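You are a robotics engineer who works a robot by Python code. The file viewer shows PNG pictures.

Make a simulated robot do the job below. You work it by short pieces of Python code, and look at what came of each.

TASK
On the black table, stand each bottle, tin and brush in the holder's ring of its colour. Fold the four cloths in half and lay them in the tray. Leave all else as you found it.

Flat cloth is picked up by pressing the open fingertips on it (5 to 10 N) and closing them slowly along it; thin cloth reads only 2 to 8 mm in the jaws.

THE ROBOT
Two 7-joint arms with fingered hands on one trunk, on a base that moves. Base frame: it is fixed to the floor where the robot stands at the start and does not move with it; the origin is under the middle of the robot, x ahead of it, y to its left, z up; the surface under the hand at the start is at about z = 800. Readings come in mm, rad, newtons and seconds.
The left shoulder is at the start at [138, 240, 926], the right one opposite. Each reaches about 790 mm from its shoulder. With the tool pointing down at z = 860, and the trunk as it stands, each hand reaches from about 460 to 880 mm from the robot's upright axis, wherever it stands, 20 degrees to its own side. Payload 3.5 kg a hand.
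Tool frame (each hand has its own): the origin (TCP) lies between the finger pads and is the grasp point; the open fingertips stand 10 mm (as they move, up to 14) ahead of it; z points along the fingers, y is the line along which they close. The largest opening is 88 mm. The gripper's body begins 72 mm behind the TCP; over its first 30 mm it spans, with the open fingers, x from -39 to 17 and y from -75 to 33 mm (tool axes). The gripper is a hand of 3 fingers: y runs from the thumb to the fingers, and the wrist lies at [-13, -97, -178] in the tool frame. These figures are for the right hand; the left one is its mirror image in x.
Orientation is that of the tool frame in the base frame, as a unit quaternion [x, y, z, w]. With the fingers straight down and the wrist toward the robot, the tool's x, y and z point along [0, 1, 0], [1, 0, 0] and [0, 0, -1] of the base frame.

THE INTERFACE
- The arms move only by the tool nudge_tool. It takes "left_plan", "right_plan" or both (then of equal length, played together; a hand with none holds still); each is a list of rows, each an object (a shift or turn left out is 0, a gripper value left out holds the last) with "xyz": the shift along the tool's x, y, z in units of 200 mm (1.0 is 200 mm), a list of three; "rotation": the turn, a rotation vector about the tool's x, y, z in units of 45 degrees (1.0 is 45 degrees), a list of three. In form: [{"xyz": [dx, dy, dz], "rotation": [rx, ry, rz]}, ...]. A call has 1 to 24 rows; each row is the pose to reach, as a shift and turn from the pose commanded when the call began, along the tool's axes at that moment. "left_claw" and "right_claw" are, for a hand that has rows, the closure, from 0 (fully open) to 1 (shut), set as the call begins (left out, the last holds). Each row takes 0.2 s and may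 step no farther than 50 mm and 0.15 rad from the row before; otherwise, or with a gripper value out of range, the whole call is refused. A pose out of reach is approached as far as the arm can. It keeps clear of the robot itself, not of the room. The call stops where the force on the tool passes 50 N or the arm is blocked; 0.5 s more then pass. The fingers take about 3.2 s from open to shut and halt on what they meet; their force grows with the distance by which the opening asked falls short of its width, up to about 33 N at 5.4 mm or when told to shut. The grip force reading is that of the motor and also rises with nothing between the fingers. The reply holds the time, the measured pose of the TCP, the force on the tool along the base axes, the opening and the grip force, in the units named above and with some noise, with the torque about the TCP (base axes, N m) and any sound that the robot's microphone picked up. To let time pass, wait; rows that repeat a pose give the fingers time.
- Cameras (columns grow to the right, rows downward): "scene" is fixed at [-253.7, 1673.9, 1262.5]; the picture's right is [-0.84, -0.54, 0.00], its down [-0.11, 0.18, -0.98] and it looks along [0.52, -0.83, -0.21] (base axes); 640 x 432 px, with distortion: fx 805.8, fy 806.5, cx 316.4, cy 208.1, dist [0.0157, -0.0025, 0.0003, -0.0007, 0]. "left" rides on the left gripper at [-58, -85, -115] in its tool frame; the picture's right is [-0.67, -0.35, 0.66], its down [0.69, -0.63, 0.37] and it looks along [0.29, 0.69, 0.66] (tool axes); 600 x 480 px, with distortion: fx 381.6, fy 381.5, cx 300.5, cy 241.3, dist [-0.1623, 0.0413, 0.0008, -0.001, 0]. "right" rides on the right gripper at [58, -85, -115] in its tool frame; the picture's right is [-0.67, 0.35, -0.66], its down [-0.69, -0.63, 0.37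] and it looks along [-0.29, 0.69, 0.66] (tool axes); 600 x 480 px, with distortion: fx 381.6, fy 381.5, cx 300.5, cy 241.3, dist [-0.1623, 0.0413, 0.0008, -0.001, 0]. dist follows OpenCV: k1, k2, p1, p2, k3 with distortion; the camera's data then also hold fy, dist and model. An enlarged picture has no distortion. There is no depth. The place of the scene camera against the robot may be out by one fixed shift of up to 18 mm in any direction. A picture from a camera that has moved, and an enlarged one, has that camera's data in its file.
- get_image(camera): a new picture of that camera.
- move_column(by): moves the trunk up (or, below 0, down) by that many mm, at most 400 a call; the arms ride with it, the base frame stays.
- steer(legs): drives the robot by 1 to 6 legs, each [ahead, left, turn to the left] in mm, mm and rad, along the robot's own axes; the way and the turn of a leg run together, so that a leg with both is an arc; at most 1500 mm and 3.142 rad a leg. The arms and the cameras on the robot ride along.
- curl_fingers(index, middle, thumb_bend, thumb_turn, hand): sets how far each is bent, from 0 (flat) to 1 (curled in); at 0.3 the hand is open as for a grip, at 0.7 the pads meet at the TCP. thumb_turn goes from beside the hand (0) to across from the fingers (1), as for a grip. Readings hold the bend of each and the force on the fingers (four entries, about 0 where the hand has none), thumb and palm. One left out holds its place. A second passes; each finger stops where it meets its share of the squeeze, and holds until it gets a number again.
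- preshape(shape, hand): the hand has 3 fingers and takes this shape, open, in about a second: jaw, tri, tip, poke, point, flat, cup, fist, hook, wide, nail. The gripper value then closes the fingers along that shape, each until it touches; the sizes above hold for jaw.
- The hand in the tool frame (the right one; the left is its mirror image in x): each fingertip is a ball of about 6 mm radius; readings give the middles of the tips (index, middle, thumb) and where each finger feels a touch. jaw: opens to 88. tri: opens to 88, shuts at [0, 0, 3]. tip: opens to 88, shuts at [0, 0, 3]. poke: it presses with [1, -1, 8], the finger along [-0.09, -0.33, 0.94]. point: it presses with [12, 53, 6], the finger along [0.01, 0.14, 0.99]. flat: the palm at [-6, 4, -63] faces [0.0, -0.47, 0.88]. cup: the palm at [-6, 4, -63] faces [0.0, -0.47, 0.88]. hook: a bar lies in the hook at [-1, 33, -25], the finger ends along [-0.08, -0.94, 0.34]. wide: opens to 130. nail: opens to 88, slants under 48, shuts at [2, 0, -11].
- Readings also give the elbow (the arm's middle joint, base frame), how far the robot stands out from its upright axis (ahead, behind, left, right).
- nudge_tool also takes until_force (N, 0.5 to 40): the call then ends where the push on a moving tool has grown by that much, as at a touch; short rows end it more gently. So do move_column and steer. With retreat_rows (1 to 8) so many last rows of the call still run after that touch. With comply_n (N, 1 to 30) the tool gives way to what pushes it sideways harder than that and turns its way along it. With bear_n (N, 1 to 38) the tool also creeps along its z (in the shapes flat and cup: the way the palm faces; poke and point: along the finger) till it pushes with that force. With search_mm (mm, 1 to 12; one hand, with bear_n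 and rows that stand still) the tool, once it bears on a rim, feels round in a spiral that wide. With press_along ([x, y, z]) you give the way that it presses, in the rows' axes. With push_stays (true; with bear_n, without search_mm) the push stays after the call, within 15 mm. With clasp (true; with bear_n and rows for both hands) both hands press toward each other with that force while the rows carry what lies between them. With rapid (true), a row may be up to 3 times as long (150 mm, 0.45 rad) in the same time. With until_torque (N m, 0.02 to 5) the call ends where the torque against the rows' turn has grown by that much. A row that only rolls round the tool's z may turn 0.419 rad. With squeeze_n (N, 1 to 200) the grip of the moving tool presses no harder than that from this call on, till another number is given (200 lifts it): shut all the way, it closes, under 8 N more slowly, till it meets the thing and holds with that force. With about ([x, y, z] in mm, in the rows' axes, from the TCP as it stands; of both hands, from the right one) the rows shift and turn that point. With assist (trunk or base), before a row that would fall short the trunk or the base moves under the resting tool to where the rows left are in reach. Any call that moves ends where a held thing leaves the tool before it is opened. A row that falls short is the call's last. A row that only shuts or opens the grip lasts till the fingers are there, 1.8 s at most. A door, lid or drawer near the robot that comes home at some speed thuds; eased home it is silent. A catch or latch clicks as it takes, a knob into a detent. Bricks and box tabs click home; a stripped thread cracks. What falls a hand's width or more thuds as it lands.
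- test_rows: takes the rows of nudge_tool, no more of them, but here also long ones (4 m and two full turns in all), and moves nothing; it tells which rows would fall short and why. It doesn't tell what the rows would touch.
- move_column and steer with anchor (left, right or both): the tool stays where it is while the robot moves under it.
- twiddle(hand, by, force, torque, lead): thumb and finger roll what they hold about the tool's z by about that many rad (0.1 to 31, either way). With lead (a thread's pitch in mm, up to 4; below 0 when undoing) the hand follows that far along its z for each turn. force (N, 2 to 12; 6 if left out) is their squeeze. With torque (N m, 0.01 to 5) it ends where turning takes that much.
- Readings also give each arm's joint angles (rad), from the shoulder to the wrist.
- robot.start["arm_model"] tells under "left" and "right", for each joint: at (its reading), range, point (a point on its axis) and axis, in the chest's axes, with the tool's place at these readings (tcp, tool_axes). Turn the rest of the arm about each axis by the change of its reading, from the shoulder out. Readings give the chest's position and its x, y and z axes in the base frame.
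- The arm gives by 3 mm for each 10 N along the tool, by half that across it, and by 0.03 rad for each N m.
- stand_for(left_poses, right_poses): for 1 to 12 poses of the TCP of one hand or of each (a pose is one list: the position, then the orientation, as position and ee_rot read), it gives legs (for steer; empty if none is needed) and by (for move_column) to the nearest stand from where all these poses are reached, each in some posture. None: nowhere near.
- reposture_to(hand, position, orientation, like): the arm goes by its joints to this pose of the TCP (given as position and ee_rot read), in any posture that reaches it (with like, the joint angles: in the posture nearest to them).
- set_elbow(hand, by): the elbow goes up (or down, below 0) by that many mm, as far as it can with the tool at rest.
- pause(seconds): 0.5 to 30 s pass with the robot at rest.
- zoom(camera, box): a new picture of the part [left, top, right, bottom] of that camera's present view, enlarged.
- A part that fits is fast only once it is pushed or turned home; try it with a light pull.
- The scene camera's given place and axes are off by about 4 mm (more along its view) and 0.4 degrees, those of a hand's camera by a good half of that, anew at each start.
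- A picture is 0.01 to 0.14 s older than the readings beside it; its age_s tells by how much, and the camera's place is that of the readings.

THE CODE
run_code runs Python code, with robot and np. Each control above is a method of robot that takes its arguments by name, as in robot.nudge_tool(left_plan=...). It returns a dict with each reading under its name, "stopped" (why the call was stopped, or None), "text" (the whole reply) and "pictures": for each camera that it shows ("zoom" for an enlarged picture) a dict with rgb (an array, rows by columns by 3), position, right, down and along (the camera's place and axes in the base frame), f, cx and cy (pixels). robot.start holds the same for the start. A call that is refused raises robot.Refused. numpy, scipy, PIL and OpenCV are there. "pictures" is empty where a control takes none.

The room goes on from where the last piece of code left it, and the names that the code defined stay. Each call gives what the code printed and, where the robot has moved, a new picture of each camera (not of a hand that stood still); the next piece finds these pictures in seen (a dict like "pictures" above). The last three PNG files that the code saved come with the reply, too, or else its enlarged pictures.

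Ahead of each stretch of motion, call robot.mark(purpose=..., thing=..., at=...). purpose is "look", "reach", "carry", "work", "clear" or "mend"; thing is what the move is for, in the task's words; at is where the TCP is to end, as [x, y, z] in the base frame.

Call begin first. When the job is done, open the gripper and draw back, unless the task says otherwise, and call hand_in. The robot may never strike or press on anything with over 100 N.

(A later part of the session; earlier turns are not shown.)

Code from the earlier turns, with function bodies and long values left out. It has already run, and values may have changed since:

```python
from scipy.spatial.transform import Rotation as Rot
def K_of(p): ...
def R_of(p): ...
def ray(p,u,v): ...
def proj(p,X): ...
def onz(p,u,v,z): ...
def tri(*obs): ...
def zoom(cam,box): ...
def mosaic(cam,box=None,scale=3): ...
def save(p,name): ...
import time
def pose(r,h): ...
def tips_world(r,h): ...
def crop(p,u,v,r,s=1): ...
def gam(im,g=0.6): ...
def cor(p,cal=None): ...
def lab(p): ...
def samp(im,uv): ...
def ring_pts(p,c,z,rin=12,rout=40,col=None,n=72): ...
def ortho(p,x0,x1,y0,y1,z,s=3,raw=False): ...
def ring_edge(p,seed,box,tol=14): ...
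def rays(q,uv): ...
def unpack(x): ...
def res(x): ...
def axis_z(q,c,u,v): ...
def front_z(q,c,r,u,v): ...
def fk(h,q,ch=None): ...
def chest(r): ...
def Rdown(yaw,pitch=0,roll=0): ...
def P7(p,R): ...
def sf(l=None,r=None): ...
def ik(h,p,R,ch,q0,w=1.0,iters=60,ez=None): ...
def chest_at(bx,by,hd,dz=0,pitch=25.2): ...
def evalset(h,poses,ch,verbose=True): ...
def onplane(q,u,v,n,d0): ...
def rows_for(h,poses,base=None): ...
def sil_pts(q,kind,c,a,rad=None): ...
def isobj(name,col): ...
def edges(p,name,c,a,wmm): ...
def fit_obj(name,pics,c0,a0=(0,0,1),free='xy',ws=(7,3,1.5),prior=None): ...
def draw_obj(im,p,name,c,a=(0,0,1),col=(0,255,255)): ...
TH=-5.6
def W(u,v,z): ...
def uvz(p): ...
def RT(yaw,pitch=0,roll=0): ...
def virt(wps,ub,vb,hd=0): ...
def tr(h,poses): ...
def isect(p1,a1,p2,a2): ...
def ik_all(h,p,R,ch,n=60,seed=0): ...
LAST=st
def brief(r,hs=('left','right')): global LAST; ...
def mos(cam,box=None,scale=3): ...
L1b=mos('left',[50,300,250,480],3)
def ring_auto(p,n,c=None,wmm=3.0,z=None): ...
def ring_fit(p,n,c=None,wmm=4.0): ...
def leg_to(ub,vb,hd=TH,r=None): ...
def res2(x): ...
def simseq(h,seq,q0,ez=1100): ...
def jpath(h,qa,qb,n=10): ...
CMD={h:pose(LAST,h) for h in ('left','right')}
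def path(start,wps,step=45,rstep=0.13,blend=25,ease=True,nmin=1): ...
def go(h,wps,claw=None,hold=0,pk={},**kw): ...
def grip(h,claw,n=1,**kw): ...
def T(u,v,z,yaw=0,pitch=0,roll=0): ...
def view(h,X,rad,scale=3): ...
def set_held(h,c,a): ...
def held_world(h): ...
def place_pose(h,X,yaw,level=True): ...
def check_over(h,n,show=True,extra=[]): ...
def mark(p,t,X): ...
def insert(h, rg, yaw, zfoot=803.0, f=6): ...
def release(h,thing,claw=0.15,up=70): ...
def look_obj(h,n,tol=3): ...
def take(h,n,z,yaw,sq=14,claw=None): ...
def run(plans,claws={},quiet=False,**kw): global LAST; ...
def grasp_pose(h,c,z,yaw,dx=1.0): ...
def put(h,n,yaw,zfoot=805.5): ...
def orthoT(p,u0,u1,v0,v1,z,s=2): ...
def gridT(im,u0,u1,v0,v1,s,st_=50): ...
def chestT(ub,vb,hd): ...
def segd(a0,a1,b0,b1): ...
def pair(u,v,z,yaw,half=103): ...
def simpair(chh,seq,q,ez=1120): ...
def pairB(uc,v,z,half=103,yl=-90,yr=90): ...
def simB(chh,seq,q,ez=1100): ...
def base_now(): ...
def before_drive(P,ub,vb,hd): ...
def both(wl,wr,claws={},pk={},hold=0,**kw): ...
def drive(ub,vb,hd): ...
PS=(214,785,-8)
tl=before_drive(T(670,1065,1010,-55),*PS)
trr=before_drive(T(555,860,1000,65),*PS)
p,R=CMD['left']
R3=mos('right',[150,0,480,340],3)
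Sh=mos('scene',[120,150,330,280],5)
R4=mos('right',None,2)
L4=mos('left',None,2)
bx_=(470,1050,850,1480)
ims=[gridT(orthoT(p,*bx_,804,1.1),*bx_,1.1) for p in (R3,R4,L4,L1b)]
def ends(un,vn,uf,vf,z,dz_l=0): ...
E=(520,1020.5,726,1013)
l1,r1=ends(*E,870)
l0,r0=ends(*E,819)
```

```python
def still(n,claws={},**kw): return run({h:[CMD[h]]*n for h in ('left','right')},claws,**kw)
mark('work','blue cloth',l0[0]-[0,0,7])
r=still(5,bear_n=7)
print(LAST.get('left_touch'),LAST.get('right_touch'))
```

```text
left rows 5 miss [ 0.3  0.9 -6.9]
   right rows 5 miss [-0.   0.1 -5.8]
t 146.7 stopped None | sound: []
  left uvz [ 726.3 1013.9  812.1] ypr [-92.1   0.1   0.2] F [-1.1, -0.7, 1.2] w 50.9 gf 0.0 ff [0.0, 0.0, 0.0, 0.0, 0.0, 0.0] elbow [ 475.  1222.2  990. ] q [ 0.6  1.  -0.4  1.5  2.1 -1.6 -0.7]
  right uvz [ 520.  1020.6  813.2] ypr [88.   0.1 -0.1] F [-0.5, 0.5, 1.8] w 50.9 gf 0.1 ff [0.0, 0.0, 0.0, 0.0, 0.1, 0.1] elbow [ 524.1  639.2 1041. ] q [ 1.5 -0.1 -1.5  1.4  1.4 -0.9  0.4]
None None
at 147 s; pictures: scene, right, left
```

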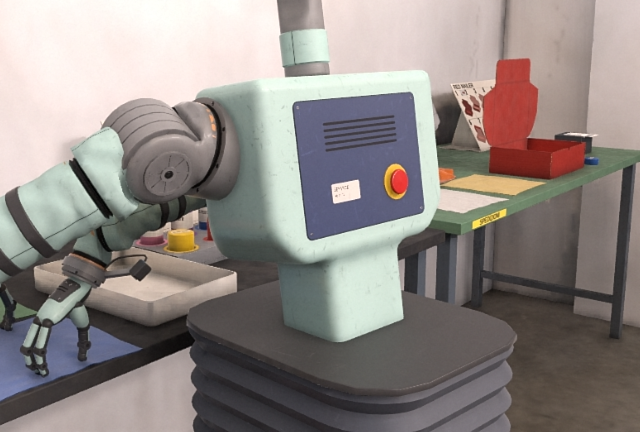

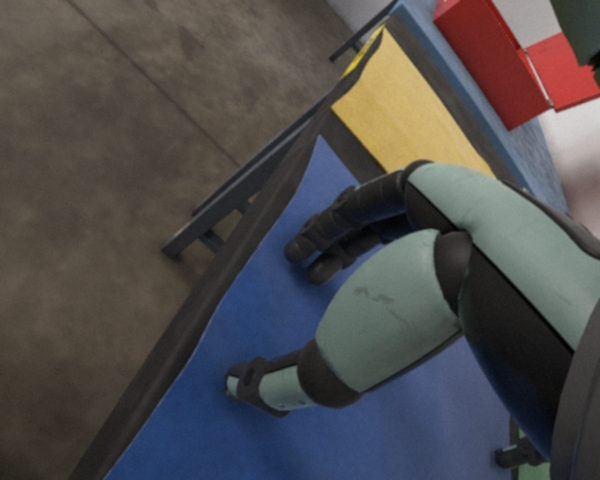

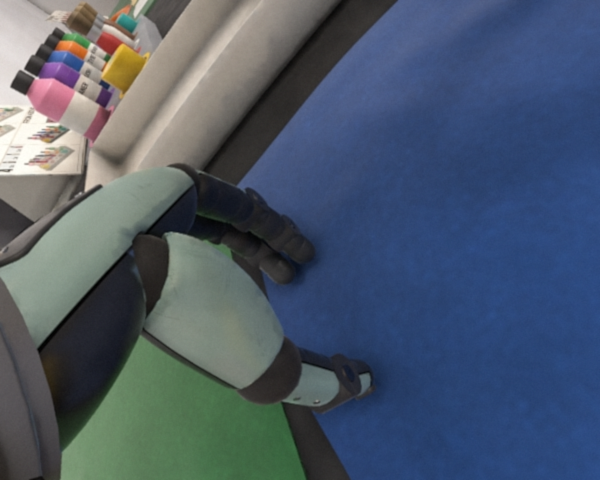

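```python
r=still(7,bear_n=7)
print(LAST.get('left_touch'),LAST.get('right_touch'))
```

```text
left rows 7 miss [-0.4 -0.7 -1.3]
   right rows 7 miss [-0.4  0.1 -2.7]
t 148.6 stopped None | sound: []
  left uvz [ 725.9 1013.2  810.8] ypr [-92.1  -0.    0.5] F [-1.5, 0.4, 7.8] w 50.7 gf 0.1 ff [0.0, 0.0, 0.1, 0.0, 0.0, 0.0] elbow [ 475.  1222.2  989. ] q [ 0.6  1.  -0.4  1.5  2.1 -1.6 -0.7]
  right uvz [ 519.6 1020.7  810.5] ypr [88.  -0.1 -0.1] F [0.3, -0.5, 8.1] w 51.1 gf 0.0 ff [0.0, 0.0, 0.1, 0.0, 0.0, 0.0] elbow [ 523.1  639.1 1039. ] q [ 1.5 -0.1 -1.5  1.4  1.4 -0.9  0.4]
None None
at 149 s; pictures: scene
```

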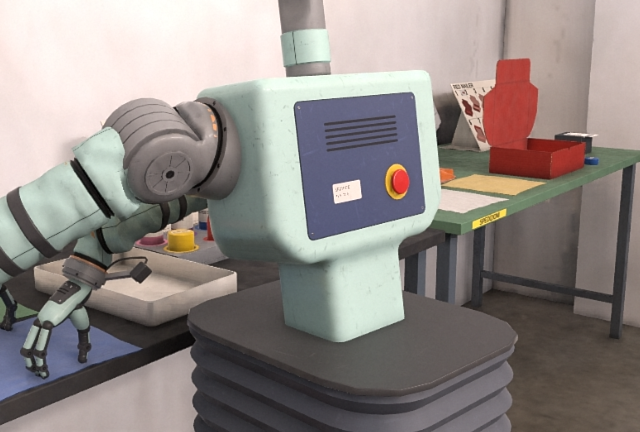

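```python
r=still(10,claws={'left':1,'right':1},bear_n=7,squeeze_n=25)
print(LAST.get('left_touch'),LAST.get('right_touch'),LAST['left_fingertips'],LAST['right_fingertips'])
a=robot.get_image(camera='left')['pictures']['left']['rgb']; b=robot.get_image(camera='right')['pictures']['right']['rgb']
save(np.hstack([gam(a,0.7),gam(b,0.7)]),'a.png'); save(zoom('scene',[0,270,160,400]),'b.png')
```

```text
left rows 10 miss [-0.2 -0.5 -1. ]
   right rows 10 miss [-0.9 -0.1  0.4]
t 152.5 stopped stopped in row 3 (left hand): the held thing left the tool; the commanded pose is now the measured one | sound: []
  left uvz [ 725.7 1012.7  809.8] ypr [-92.1   0.1   0.3] F [-2.3, -1.7, 8.8] w 0.0 gf 0.1 ff [0.0, 0.0, 0.0, 0.0, 0.0, 0.0] elbow [ 475.1 1221.2  988. ] q [ 0.6  1.  -0.4  1.5  2.1 -1.6 -0.7]
  right uvz [ 518.7 1020.6  810.9] ypr [88.  -0.1 -0. ] F [0.9, 1.7, 1.7] w 7.8 gf 25.3 ff [0.0, 0.0, 0.0, 0.1, 0.0, 0.1] elbow [ 523.1  639.1 1039. ] q [ 1.5 -0.1 -1.5  1.4  1.4 -0.9  0.4]
None None [[-5.5, 3.1, 2.2], [9.9, -2.0, 2.0], [1.2, 8.7, -2.5]] [[1.8, 6.4, 1.9], [-9.4, 14.5, 4.2], [-6.9, 0.9, -2.1]]
at 153 s; pictures: scene, right, left, a.png, b.png
```

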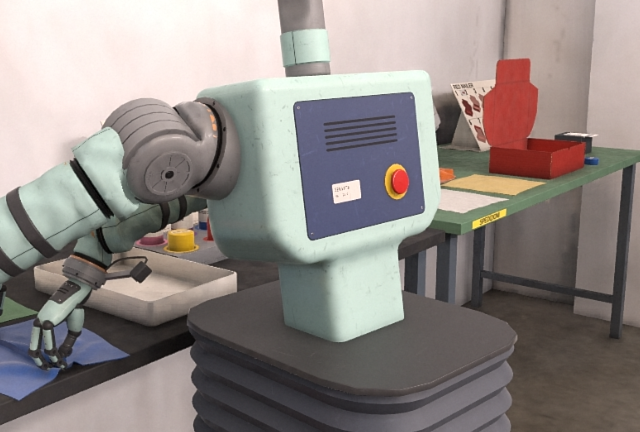

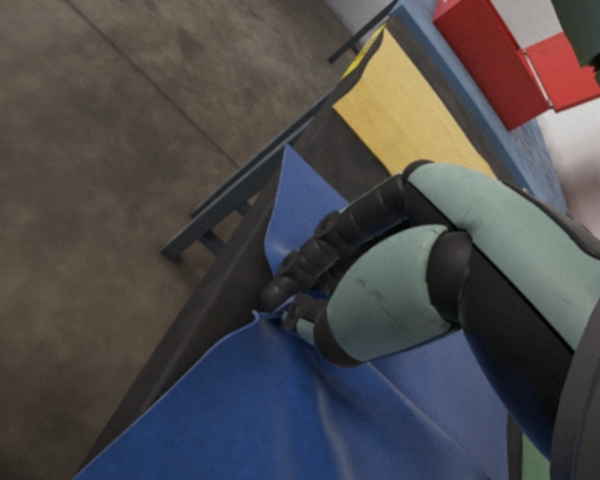

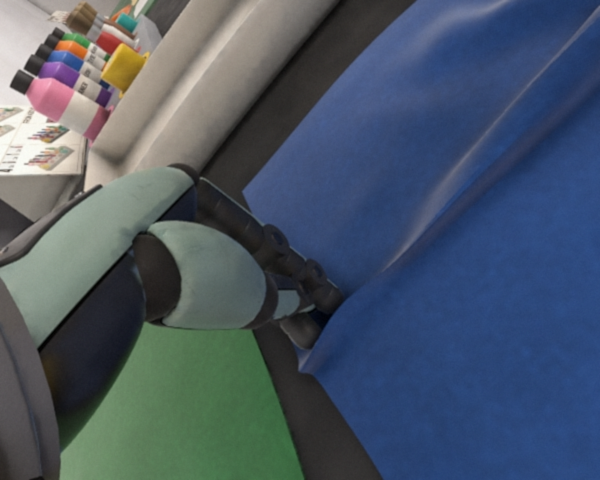

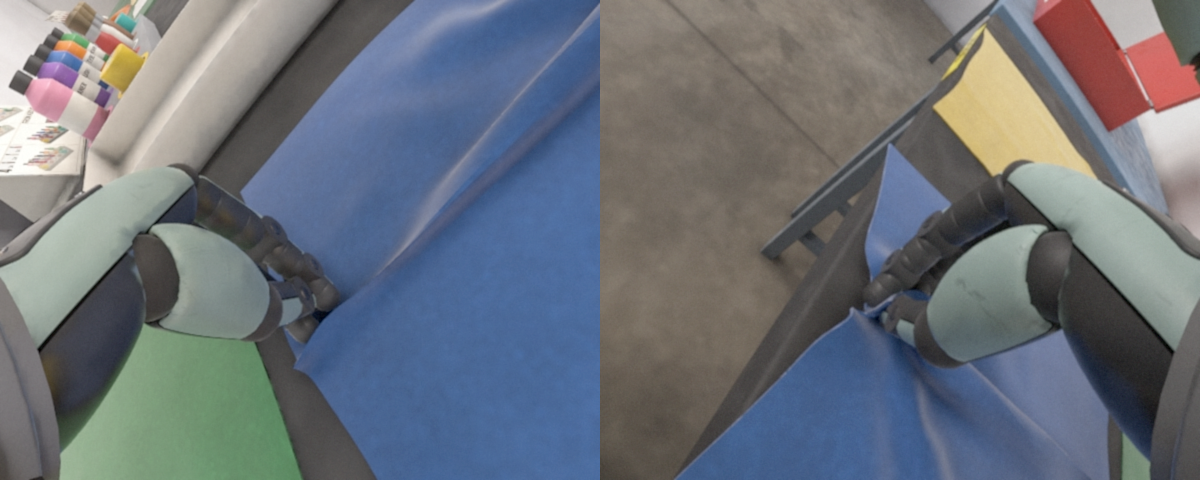

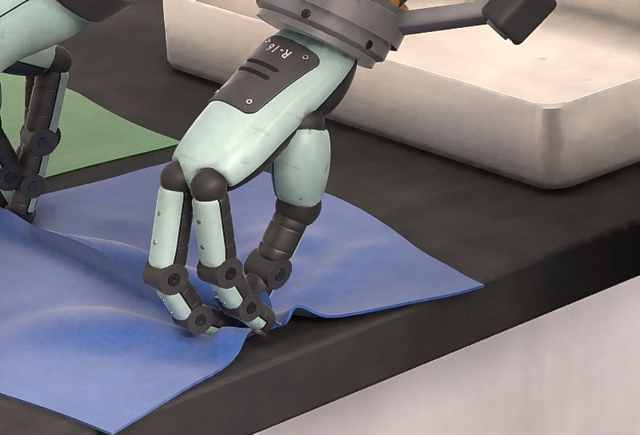

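```python
print(LAST['text'])
a=zoom('left',[230,240,390,390])['rgb']; b=zoom('right',[220,230,380,380])['rgb']
save(np.hstack([gam(a,0.6),gam(b,0.6)]),'a.png'); save(zoom('scene',[0,300,100,385]),'b.png')
L5=mos('left',None,1.5);R5=mos('right',None,1.5)
bx_=(470,800,850,1180)
save(np.hstack([gridT(orthoT(p,*bx_,803,2),*bx_,2) for p in (L5,R5)]),'c.png')
```

```text
t: 152.5
left_position: [821.1, 937.0, 809.8]
left_ee_rot: [0.998, -0.067, 0.003, -0.001]
left_wrist_force: [-2.3, -1.7, 8.8]
left_mean force: [0.31, -3.86, 6.22]
left_wrist_torque: [0.38, -0.11, -0.08]
left_gripper_width: 0.0
left_gripper_force: 0.1
left_shape: jaw
left_bend: [0.71, 0.73, 0.71, 1.0]
left_finger forces: [0.0, 0.0, 0.0, 0.0, 0.0, 0.0]
left_fingertips: [[-5.5, 3.1, 2.2], [9.9, -2.0, 2.0], [1.2, 8.7, -2.5]]
left_joint angles: [0.592, 0.976, -0.394, 1.536, 2.108, -1.606, -0.688]
left_elbow: [592.0, 1169.0, 988.0]
right_position: [615.8, 965.1, 810.9]
right_ee_rot: [0.066, 0.998, 0.001, 0.0]
right_wrist_force: [0.9, 1.7, 1.7]
right_mean force: [-0.47, 0.28, 7.91]
right_wrist_torque: [-0.04, 0.07, 0.01]
right_gripper_width: 7.8
right_gripper_force: 25.3
right_shape: jaw
right_bend: [0.7, 0.62, 0.7, 1.0]
right_finger forces: [0.0, 0.0, 0.0, 0.1, 0.0, 0.1]
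right_fingertips: [[1.8, 6.4, 1.9], [-9.4, 14.5, 4.2], [-6.9, 0.9, -2.1]]
right_joint angles: [1.454, -0.103, -1.464, 1.377, 1.367, -0.923, 0.41]
right_elbow: [583.0, 585.0, 1039.0]
left joints allow a turn about the tool's z of: [3.491, -2.094]
right joints allow a turn about the tool's z of: [0.873, -0.524]
trunk travel left (down, up): [-216.0, 239.0]
robot x, y, heading: [287.3, 764.1, -0.229]
stands out: [540.0, 260.0, 540.0, 320.0]
chest position: [305.2, 759.9, 1138.5]
chest axes: [[0.962, -0.2266, -0.1525], [0.2291, 0.9734, -0.0013], [0.1487, -0.0337, 0.9883]]
stopped in row 3 (left hand): the held thing left the tool; the commanded pose is now the measured one
at 157 s; pictures: a.png, b.png, c.png
```

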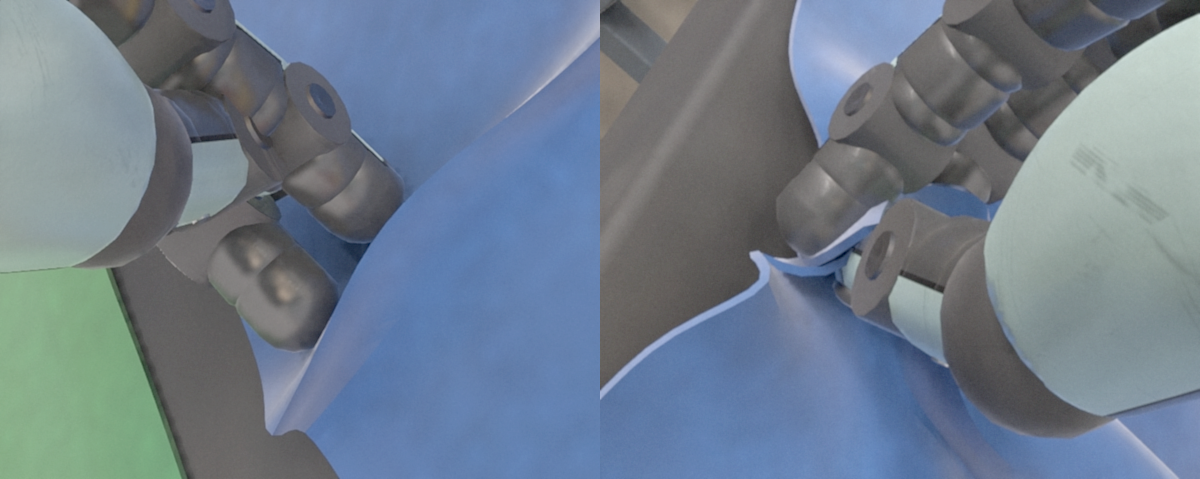

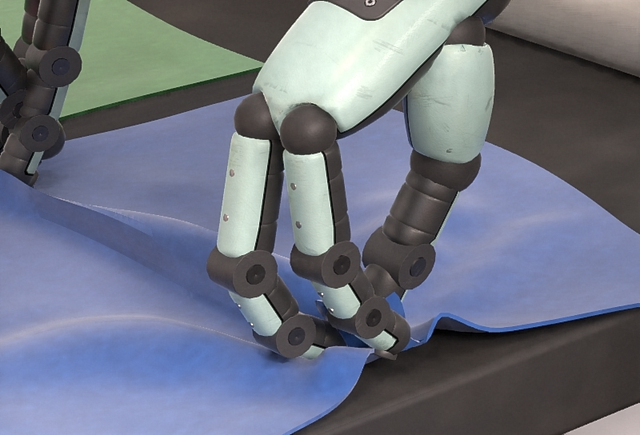

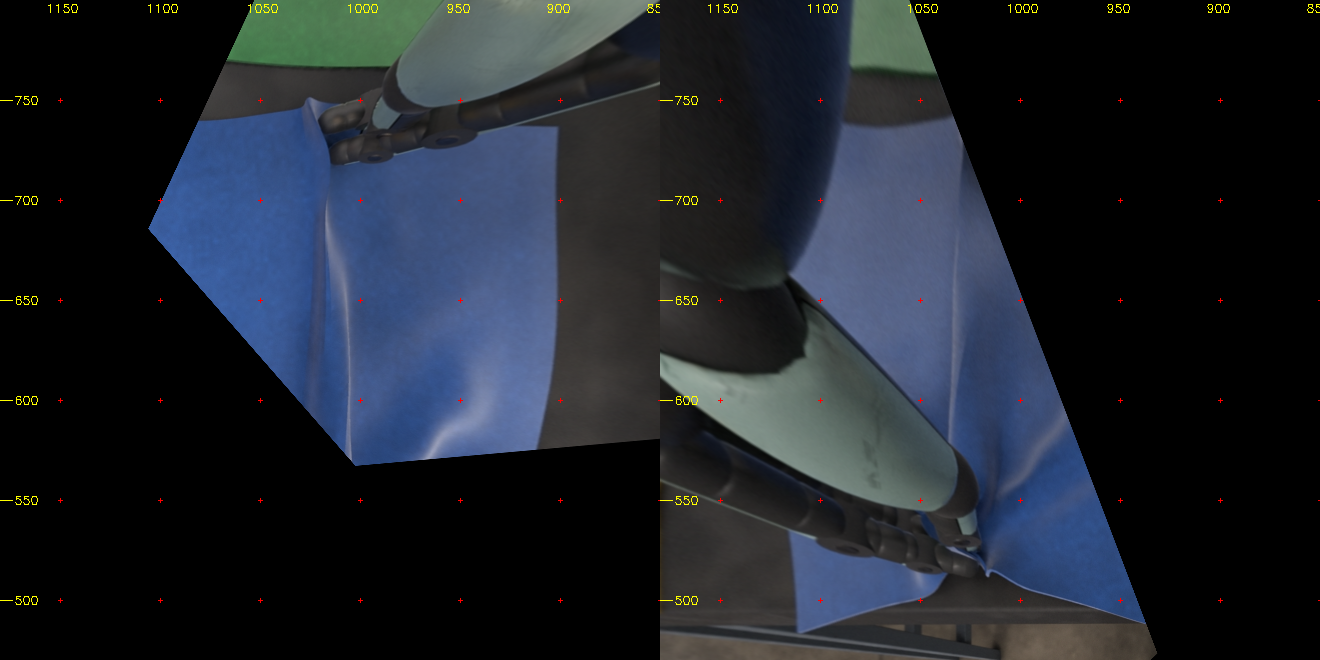

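```python
mark('mend','blue cloth',W(718,1016,811))
p,R=CMD['left']
go('left',[(p+[0,0,22],R)],quiet=True)
go('left',[T(716,1016,832,-92)],claw=0.42,hold=6)
L5=mos('left',None,1.5);R5=mos('right',None,1.5)
bx_=(470,800,850,1180)
save(np.hstack([gridT(orthoT(p,*bx_,802,2),*bx_,2) for p in (L5,R5)]),'c.png')
print(LAST['right_gripper_width'],LAST['right_gripper_force'],LAST['right_fingertips'])
```

```text
left rows 7 miss [ 1.1 -0.7 -2. ]
t 160.5 stopped None | sound: []
  left uvz [ 717.1 1015.3  830. ] ypr [-92.1  -0.2  -0.2] F [0.1, -2.4, 1.0] w 51.5 gf 0.0 ff [0.0, 0.0, 0.1, 0.0, 0.0, 0.1] elbow [ 470.9 1232.8 1000. ] q [ 0.6  1.  -0.4  1.6  2.2 -1.6 -0.6]
5.9 25.3 [[5.1, 2.0, 0.3], [-9.1, 13.2, 2.3], [-4.0, 1.6, -2.4]]
at 161 s; pictures: scene, left, c.png
```

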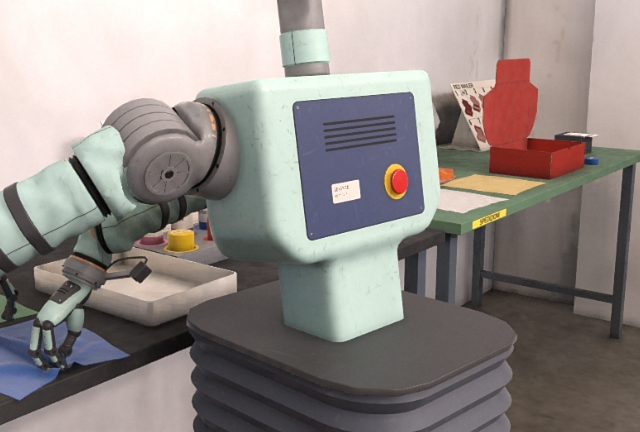

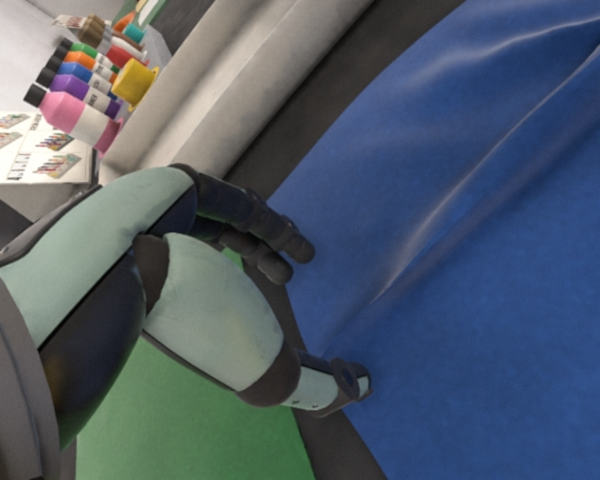

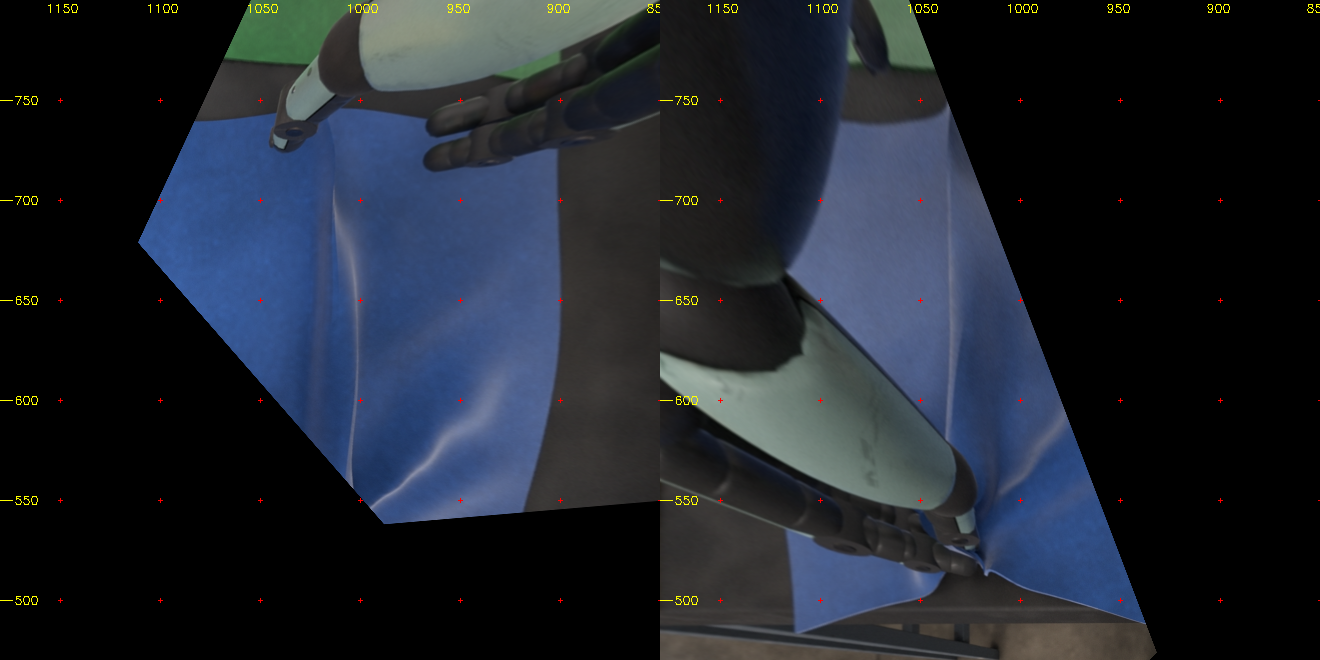

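```python
g=T(715,1019,813,-92,1.3)
go('left',[g],claw=0.33,quiet=True,pk=dict(step=10))
r=run({'left':[CMD['left']]*7},bear_n=9); print(LAST['left_fingertips'])
La=mos('left',None,1.5)
r=run({'left':[CMD['left']]*5},{'left':0.75},bear_n=9,squeeze_n=7); print(LAST['left_fingertips'])
Lb=mos('left',None,1.5)
bx_=(540,800,850,1130)
save(np.hstack([gridT(orthoT(p,*bx_,802,2),*bx_,2) for p in (La,Lb)]),'c.png')
print(LAST['right_gripper_width'],LAST['right_gripper_force'],LAST['right_fingertips'])
```

```text
left rows 7 miss [ 1.1 -0.9 -2.2]
t 163.4 stopped None | sound: []
  left uvz [ 716.1 1018.1  810.8] ypr [-92.1  -1.   -0.1] F [-0.9, -3.3, 6.9] w 58.5 gf 0.1 ff [0.0, 0.0, 0.0, 0.0, 0.0, 0.1] elbow [ 465.3 1229.3  990. ] q [ 0.6  1.  -0.4  1.6  2.1 -1.6 -0.7]
[[-4.7, 34.9, 3.9], [9.6, 34.6, 2.5], [-0.2, -36.3, 2.3]]
   left rows 5 miss [ 0.7  3.3 -0.1]
t 165.5 stopped None | sound: []
  left uvz [ 716.7 1021.4  810.7] ypr [-92.   -0.6  -0. ] F [0.0, 5.4, 10.1] w 31.9 gf 2.6 ff [0.1, 0.1, 0.1, 0.0, 0.1, 0.0] elbow [ 466.3 1229.4  990. ] q [ 0.6  1.  -0.4  1.6  2.1 -1.6 -0.7]
[[-4.8, 13.9, 2.1], [9.1, 16.7, 2.1], [0.3, -29.3, 1.6]]
5.7 24.9 [[5.1, 2.0, 0.3], [-9.1, 13.2, 2.3], [-4.0, 1.6, -2.4]]
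at 166 s; pictures: scene, left, c.png
```

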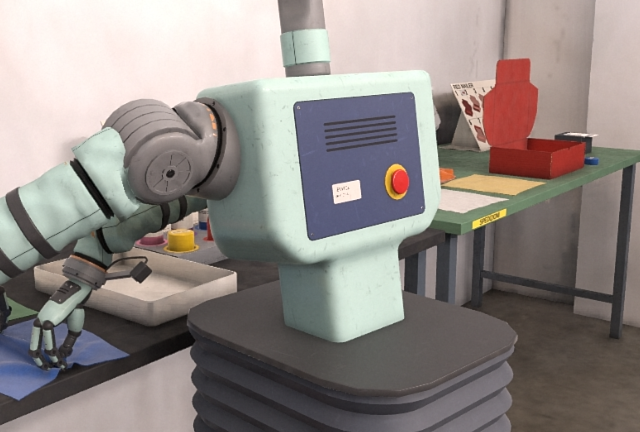

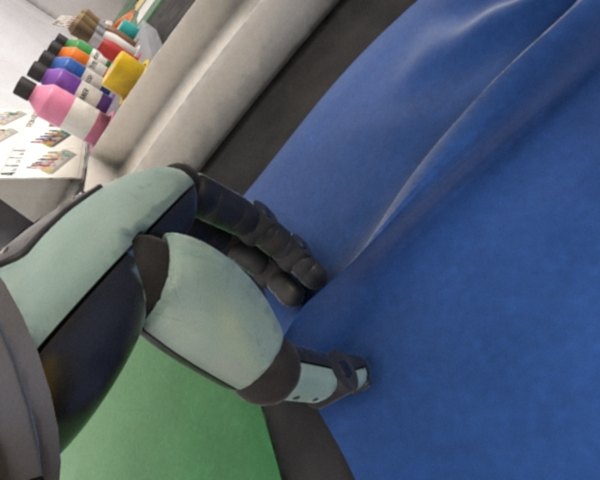

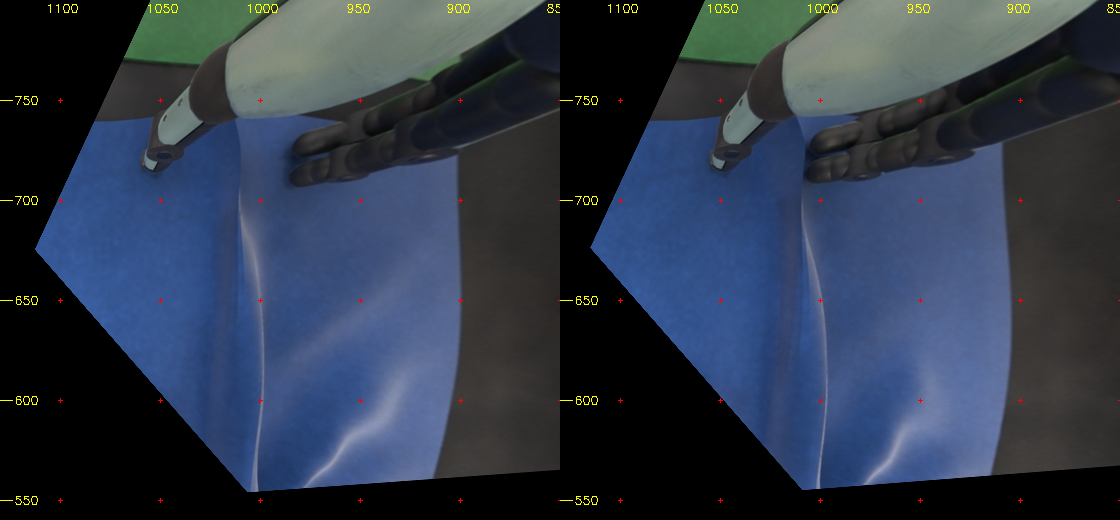

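```python
r=run({'left':[CMD['left']]*6},{'left':0.9},bear_n=6,squeeze_n=14); print(LAST['left_fingertips'])
a=zoom('left',[230,230,400,400])['rgb']; save(gam(a,0.6),'a.png')
Lb=mos('left',None,1.5)
save(gridT(orthoT(Lb,*bx_,802,2),*bx_,2),'c.png')
```

```text
left rows 6 miss [ 0.1 -3.5 -0.6]
t 167.4 stopped None | sound: []
  left uvz [ 716.9 1017.9  810.1] ypr [-92.1  -1.6  -0.2] F [1.5, -3.3, 8.7] w 4.4 gf 2.5 ff [0.0, 0.1, 0.1, 0.0, 0.0, 0.1] elbow [ 465.4 1228.3  989. ] q [ 0.6  1.  -0.4  1.6  2.1 -1.6 -0.7]
[[-5.1, 3.5, 3.8], [8.8, 3.8, 1.1], [-0.3, -7.6, 1.2]]
at 167 s; pictures: scene, left, a.png, c.png
```

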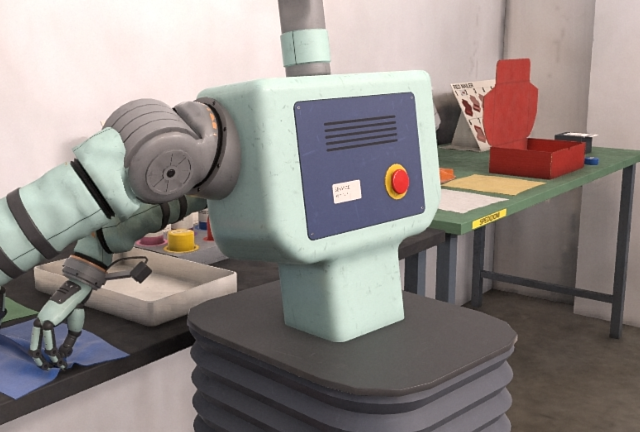

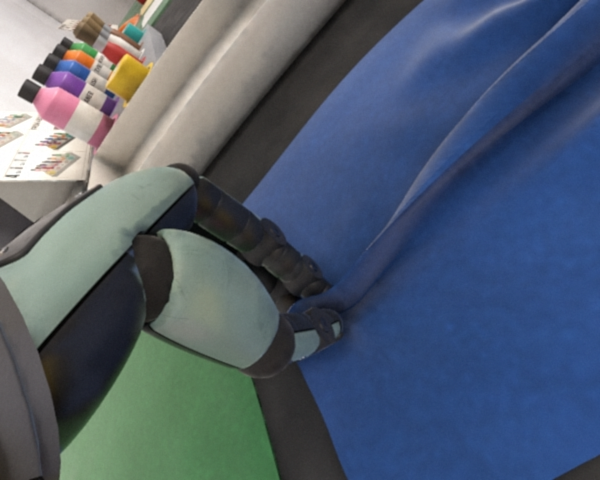

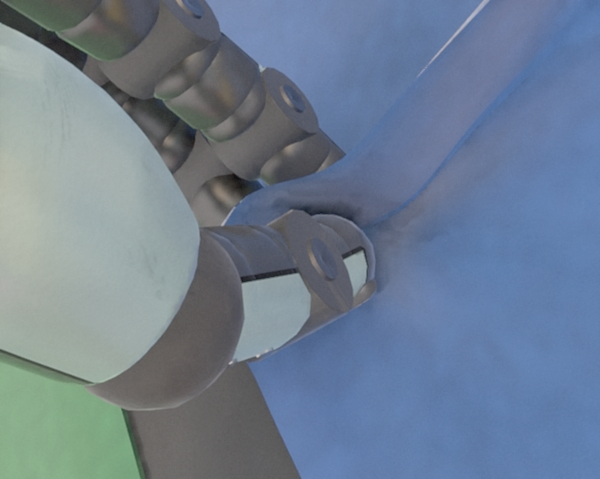

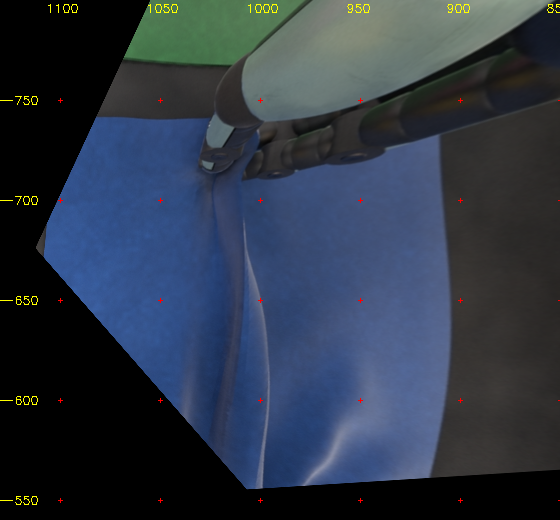

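```python
r=run({'left':[CMD['left']]*10},{'left':0.4},bear_n=6); print(LAST['left_fingertips'])
Lb=mos('left',None,1.5); Rb5=mos('right',None,1.5)
bx_=(470,800,850,1180)
save(np.hstack([gridT(orthoT(p,*bx_,802,2),*bx_,2) for p in (Lb,Rb5)]),'c.png')
print(LAST['right_gripper_width'],LAST['right_gripper_force'],LAST['right_fingertips'])
print([uvz(x) for x in tips_world(LAST,'left')])
```

```text
left rows 10 miss [-0.4  0.7  0.9]
t 170.8 stopped None | sound: []
  left uvz [ 716.5 1018.6  811. ] ypr [-92.1  -1.4  -0.3] F [-1.1, -2.3, 4.4] w 30.8 gf 0.3 ff [0.0, 0.0, 0.0, 0.1, 0.0, 0.0] elbow [ 466.3 1229.4  990. ] q [ 0.6  1.  -0.4  1.6  2.1 -1.6 -0.7]
[[-4.6, 19.1, 3.3], [8.6, 25.0, 2.9], [-0.1, -18.5, 2.0]]
5.7 25.4 [[5.1, 2.0, 0.3], [-9.1, 13.2, 2.3], [-4.0, 1.6, -2.4]]
[array([711.2, 999.6, 808.2]), array([724.2, 993.2, 808.7]), array([ 717.1, 1037. ,  808.6])]
at 171 s; pictures: scene, left, c.png
```

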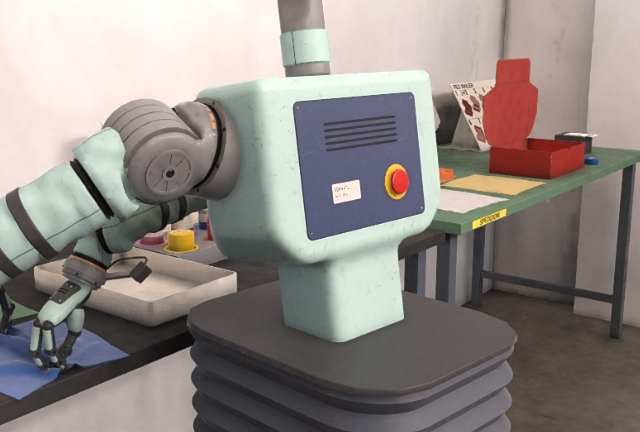

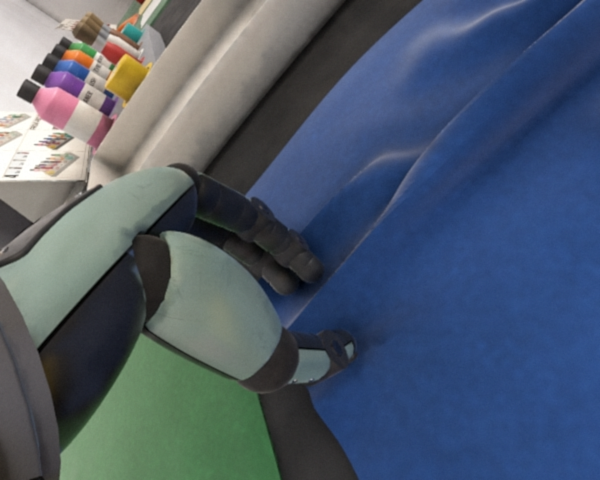

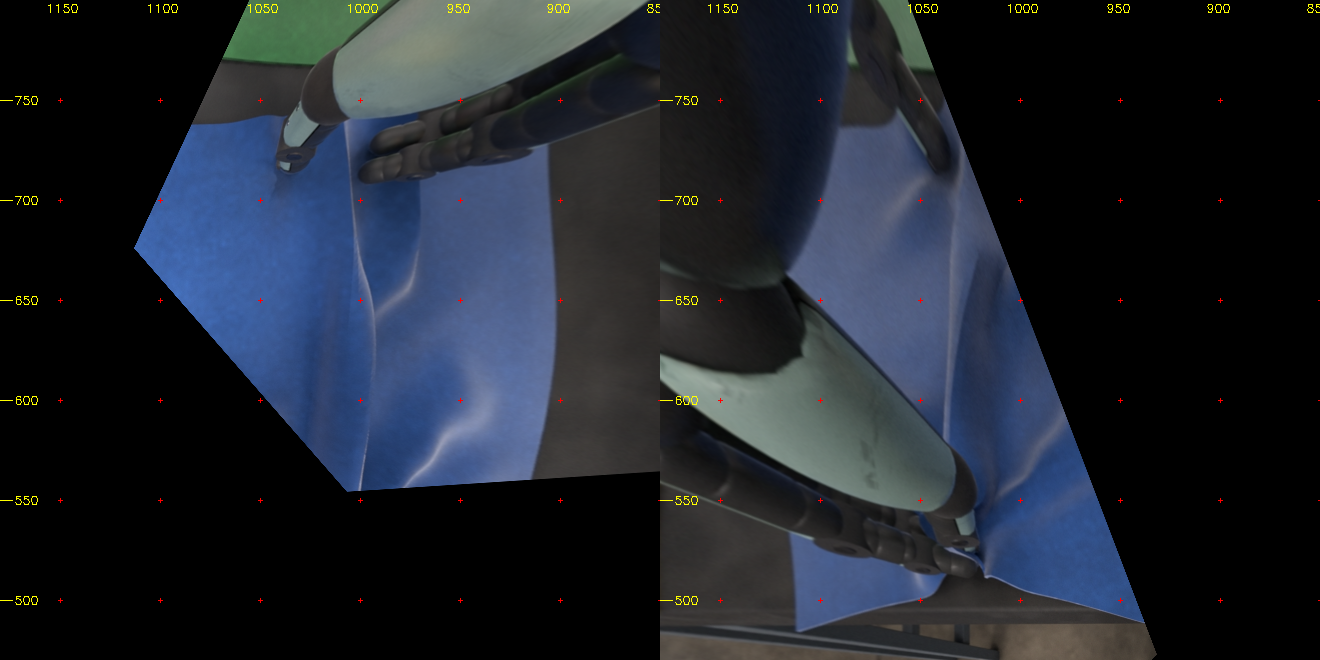

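```python
run({'left':[T(716,1017,820,-92,1.3),T(716,1013,826,-92,1.3),T(716,1010,826,-92,1.3),T(716,1009,826,-92,1.3),T(716,1009,820,-92,1.3),T(716,1009,812.5,-92,1.3)]},{'left':0.49})
r=run({'left':[CMD['left']]*5},bear_n=7); print(LAST['left_fingertips'],[uvz(x) for x in tips_world(LAST,'left')])
La=mos('left',None,1.5)
def anchor_rows(h,d,n):
    p,R=CMD[h]; y=R[:,1].copy(); y[2]=0; y/=np.linalg.norm(y)
    return [(p+y*d*k/n,R) for k in range(1,n+1)]
ps=anchor_rows('left',16,6)
r=run({'left':ps+[ps[-1]]*2},{'left':0.92},bear_n=7,squeeze_n=16); print(LAST['left_fingertips'],[uvz(x) for x in tips_world(LAST,'left')])
Lb=mos('left',None,1.5)
bx_=(540,800,850,1130)
save(np.hstack([gridT(orthoT(p,*bx_,802,2),*bx_,2) for p in (La,Lb)]),'c.png')
a=zoom('left',[230,230,400,400])['rgb']; save(gam(a,0.6),'a.png')
```

```text
left rows 6 miss [-0.7  0.1 -0.8]
t 172.4 stopped None | sound: []
  left uvz [ 715.3 1009.1  811.7] ypr [-92.1  -1.5  -0.4] F [-0.6, -0.9, 4.5] w 43.3 gf 0.1 ff [0.0, 0.0, 0.0, 0.0, 0.0, 0.0] elbow [ 467.5 1227.5  988. ] q [ 0.6  1.  -0.4  1.6  2.1 -1.6 -0.7]
   left rows 5 miss [-1.1  0.1 -1.1]
t 173.8 stopped None | sound: []
  left uvz [ 714.9 1009.1  811.4] ypr [-92.1  -1.3  -0.3] F [-1.3, -0.4, 7.1] w 45.2 gf 0.0 ff [0.1, 0.0, 0.1, 0.0, 0.0, 0.0] elbow [ 467.5 1226.5  988. ] q [ 0.6  1.  -0.4  1.6  2.1 -1.6 -0.7]
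[[-4.6, 29.3, 3.2], [9.5, 28.1, 3.1], [0.5, -28.9, 1.3]] [array([709.3, 979.9, 808.9]), array([723.4, 980.6, 808.9]), array([ 716.5, 1037.9,  809.5])]
   left rows 8 miss [ 0.7  0.2 -0.8]
t 175.9 stopped None | sound: []
  left uvz [715.1 993.3 810.6] ypr [-92.1  -1.4  -0.3] F [-1.2, 1.1, 8.6] w 8.0 gf 11.8 ff [0.0, 0.0, 0.1, 0.0, 0.0, 0.0] elbow [ 472.1 1220.9  985. ] q [ 0.6  1.  -0.4  1.6  2.1 -1.6 -0.7]
[[-5.9, 3.8, 1.8], [9.3, 6.0, 2.7], [-0.7, -7.4, 0.2]] [array([709. , 989.7, 808.9]), array([724.1, 986.9, 808. ]), array([ 714.7, 1000.7,  810.2])]
at 176 s; pictures: scene, left, c.png, a.png
```

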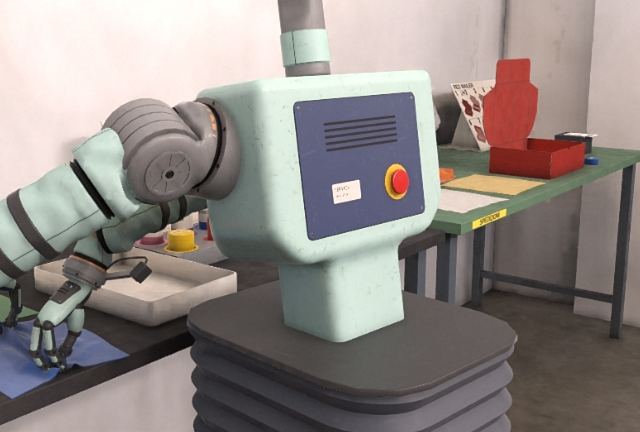

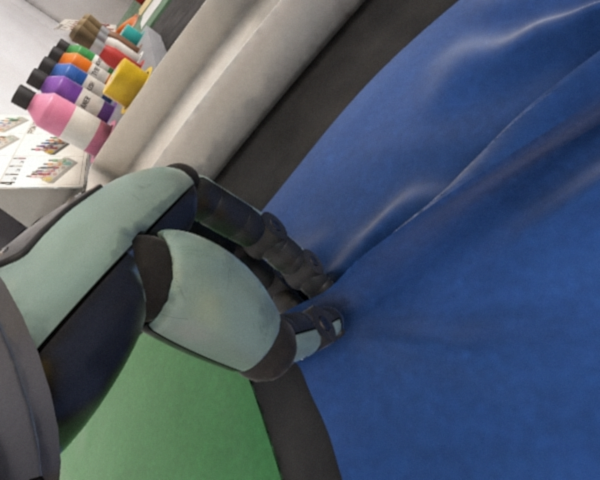

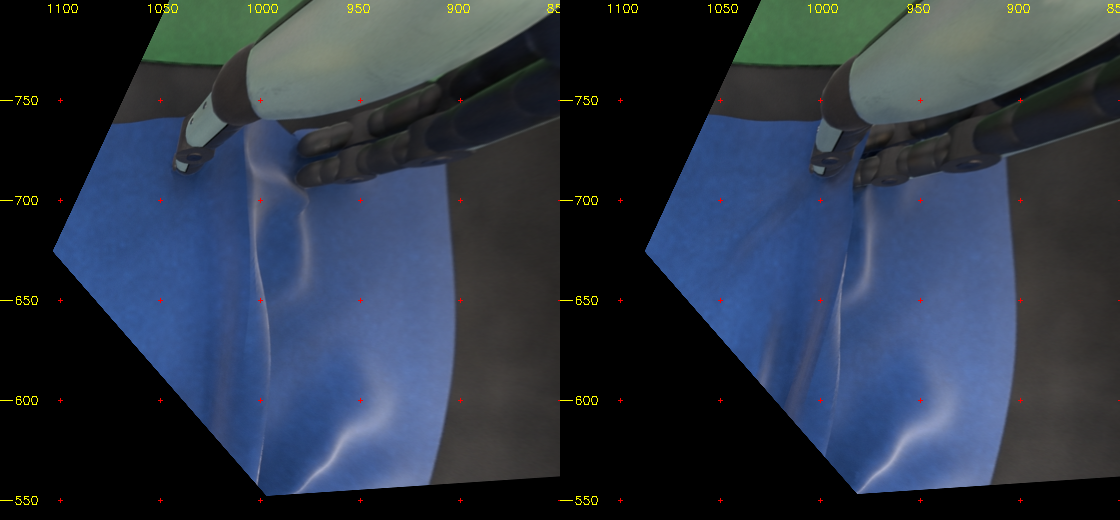

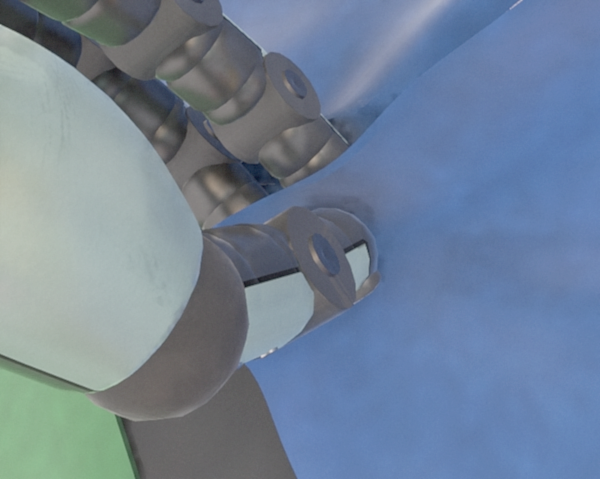

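```python
mark('work','blue cloth',W(718,1005,975))
pl,Rl=CMD['left']; pr,Rr=CMD['right']
run({'left':[(pl+[0,0,2],Rl),(pl+[0,0,5],Rl),(pl+[0,0,10],Rl)],'right':[(pr+[0,0,2],Rr),(pr+[0,0,5],Rr),(pr+[0,0,10],Rr)]},{'left':1,'right':1},squeeze_n=14)
print(LAST['left_fingertips'],LAST['right_fingertips'])
if not LAST['stopped'] and min(LAST['left_gripper_force'],LAST['right_gripper_force'])>5:
    both([T(720,1005,975,-90)],[T(519,1005,975,90)],pk=dict(step=20))
    print(LAST['left_fingertips'],LAST['right_fingertips'])
```

```text
left rows 3 miss [-0.2 -0.4 -2.8]
   right rows 3 miss [ 0.1 -0.2 -0.7]
t 177.0 stopped None | sound: []
  left uvz [714.9 992.9 817.8] ypr [-92.1  -1.4  -0.3] F [-1.0, -1.7, 0.1] w 0.8 gf 14.0 ff [0.0, 0.1, 0.0, 0.0, 0.1, 0.0] elbow [ 472.9 1223.   989. ] q [ 0.6  1.  -0.4  1.6  2.1 -1.6 -0.6]
  right uvz [ 518.8 1020.4  820.2] ypr [88.  -0.1 -0. ] F [0.7, 2.3, -0.8] w 4.2 gf 14.4 ff [0.1, 0.1, 0.0, 0.0, 0.0, 0.1] elbow [ 530.1  639.8 1059. ] q [ 1.5 -0.1 -1.5  1.4  1.4 -0.9  0.4]
[[-9.9, 0.0, 2.2], [9.2, 2.2, 2.4], [-1.0, -7.2, 1.4]] [[4.1, 2.3, 1.0], [-8.8, 13.0, 4.2], [-6.5, 2.7, -0.7]]
   left rows 10 miss [-1.1 -0.4 -3.2]
   right rows 10 miss [-0.1  0.2 -0.5]
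t 179.6 stopped None | sound: []
  left uvz [ 718.9 1004.6  971.8] ypr [-90.   -0.1  -0.1] F [-1.4, -1.5, 0.1] w 0.0 gf 14.2 ff [0.0, 0.0, 0.0, 0.0, 0.0, 0.1] elbow [ 493.4 1250.1 1080. ] q [ 0.8  1.2 -0.4  1.7  2.4 -1.7 -0.3]
  right uvz [ 518.9 1005.2  974.5] ypr [89.8  0.  -0.1] F [2.0, 1.1, 0.4] w 3.8 gf 14.2 ff [0.0, 0.0, 0.1, 0.1, 0.1, 0.0] elbow [ 549.   621.5 1186. ] q [ 1.9  0.1 -1.4  1.6  1.8 -1.   0.5]
[[-7.0, 2.3, 2.0], [10.1, 2.2, 2.5], [0.9, -7.0, 2.0]] [[4.1, 2.3, 1.0], [-8.8, 13.0, 4.2], [-6.5, 2.7, -0.7]]
at 180 s; pictures: scene, right, left
```

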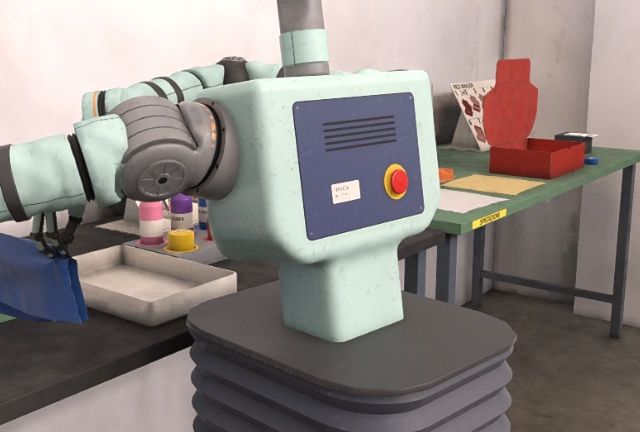

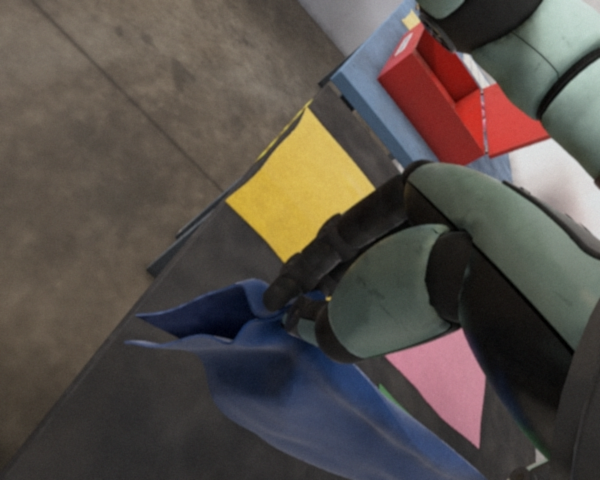

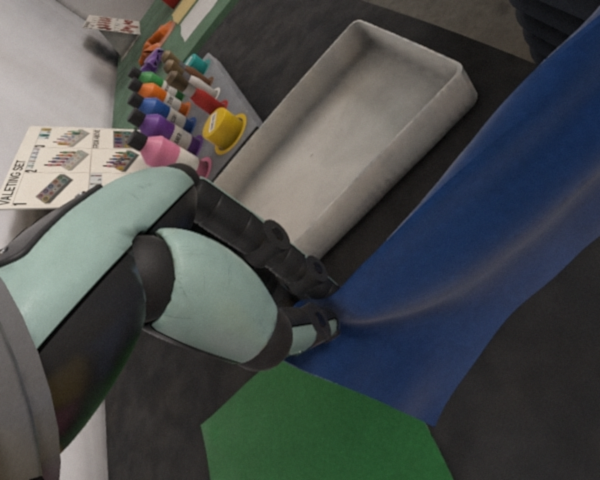

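```python
Sa=mos('scene',[0,200,130,345],5); save(Sa,'b.png')
mark('carry','blue cloth',W(800,690,825))
both([T(802,815,978,-90)],[T(599,815,976,90)],pk=dict(step=25),hold=1)
time.sleep(1.0)
Sa=mos('scene',[30,160,240,335],5); save(gam(Sa['rgb'],0.8),'a.png')
print(LAST['left_fingertips'],LAST['right_fingertips'])
```

```text
left rows 11 miss [-0.  -1.8 -3.1]
   right rows 11 miss [ 0.3 -1.  -0.8]
t 183.8 stopped None | sound: []
  left uvz [802.  813.2 974.9] ypr [-90.1   0.1   0.3] F [-2.6, -1.4, 0.9] w 0.0 gf 14.3 ff [0.0, 0.1, 0.1, 0.1, 0.1, 0.1] elbow [ 602.3 1092.  1076. ] q [ 1.3  0.7 -0.7  1.3  2.1 -1.7 -0.2]
  right uvz [599.3 814.  975.2] ypr [89.9 -0.1 -0.2] F [2.2, 0.9, 0.1] w 3.8 gf 13.8 ff [0.1, 0.1, 0.0, 0.0, 0.0, 0.1] elbow [ 540.9  437.9 1166. ] q [ 1.7  0.7 -1.3  1.9  2.  -1.   0.1]
[[-7.0, 2.3, 2.0], [10.1, 2.2, 2.5], [0.9, -7.0, 2.0]] [[4.1, 2.3, 1.0], [-8.8, 13.0, 4.2], [-6.5, 2.7, -0.7]]
at 185 s; pictures: scene, right, left, b.png, a.png
```

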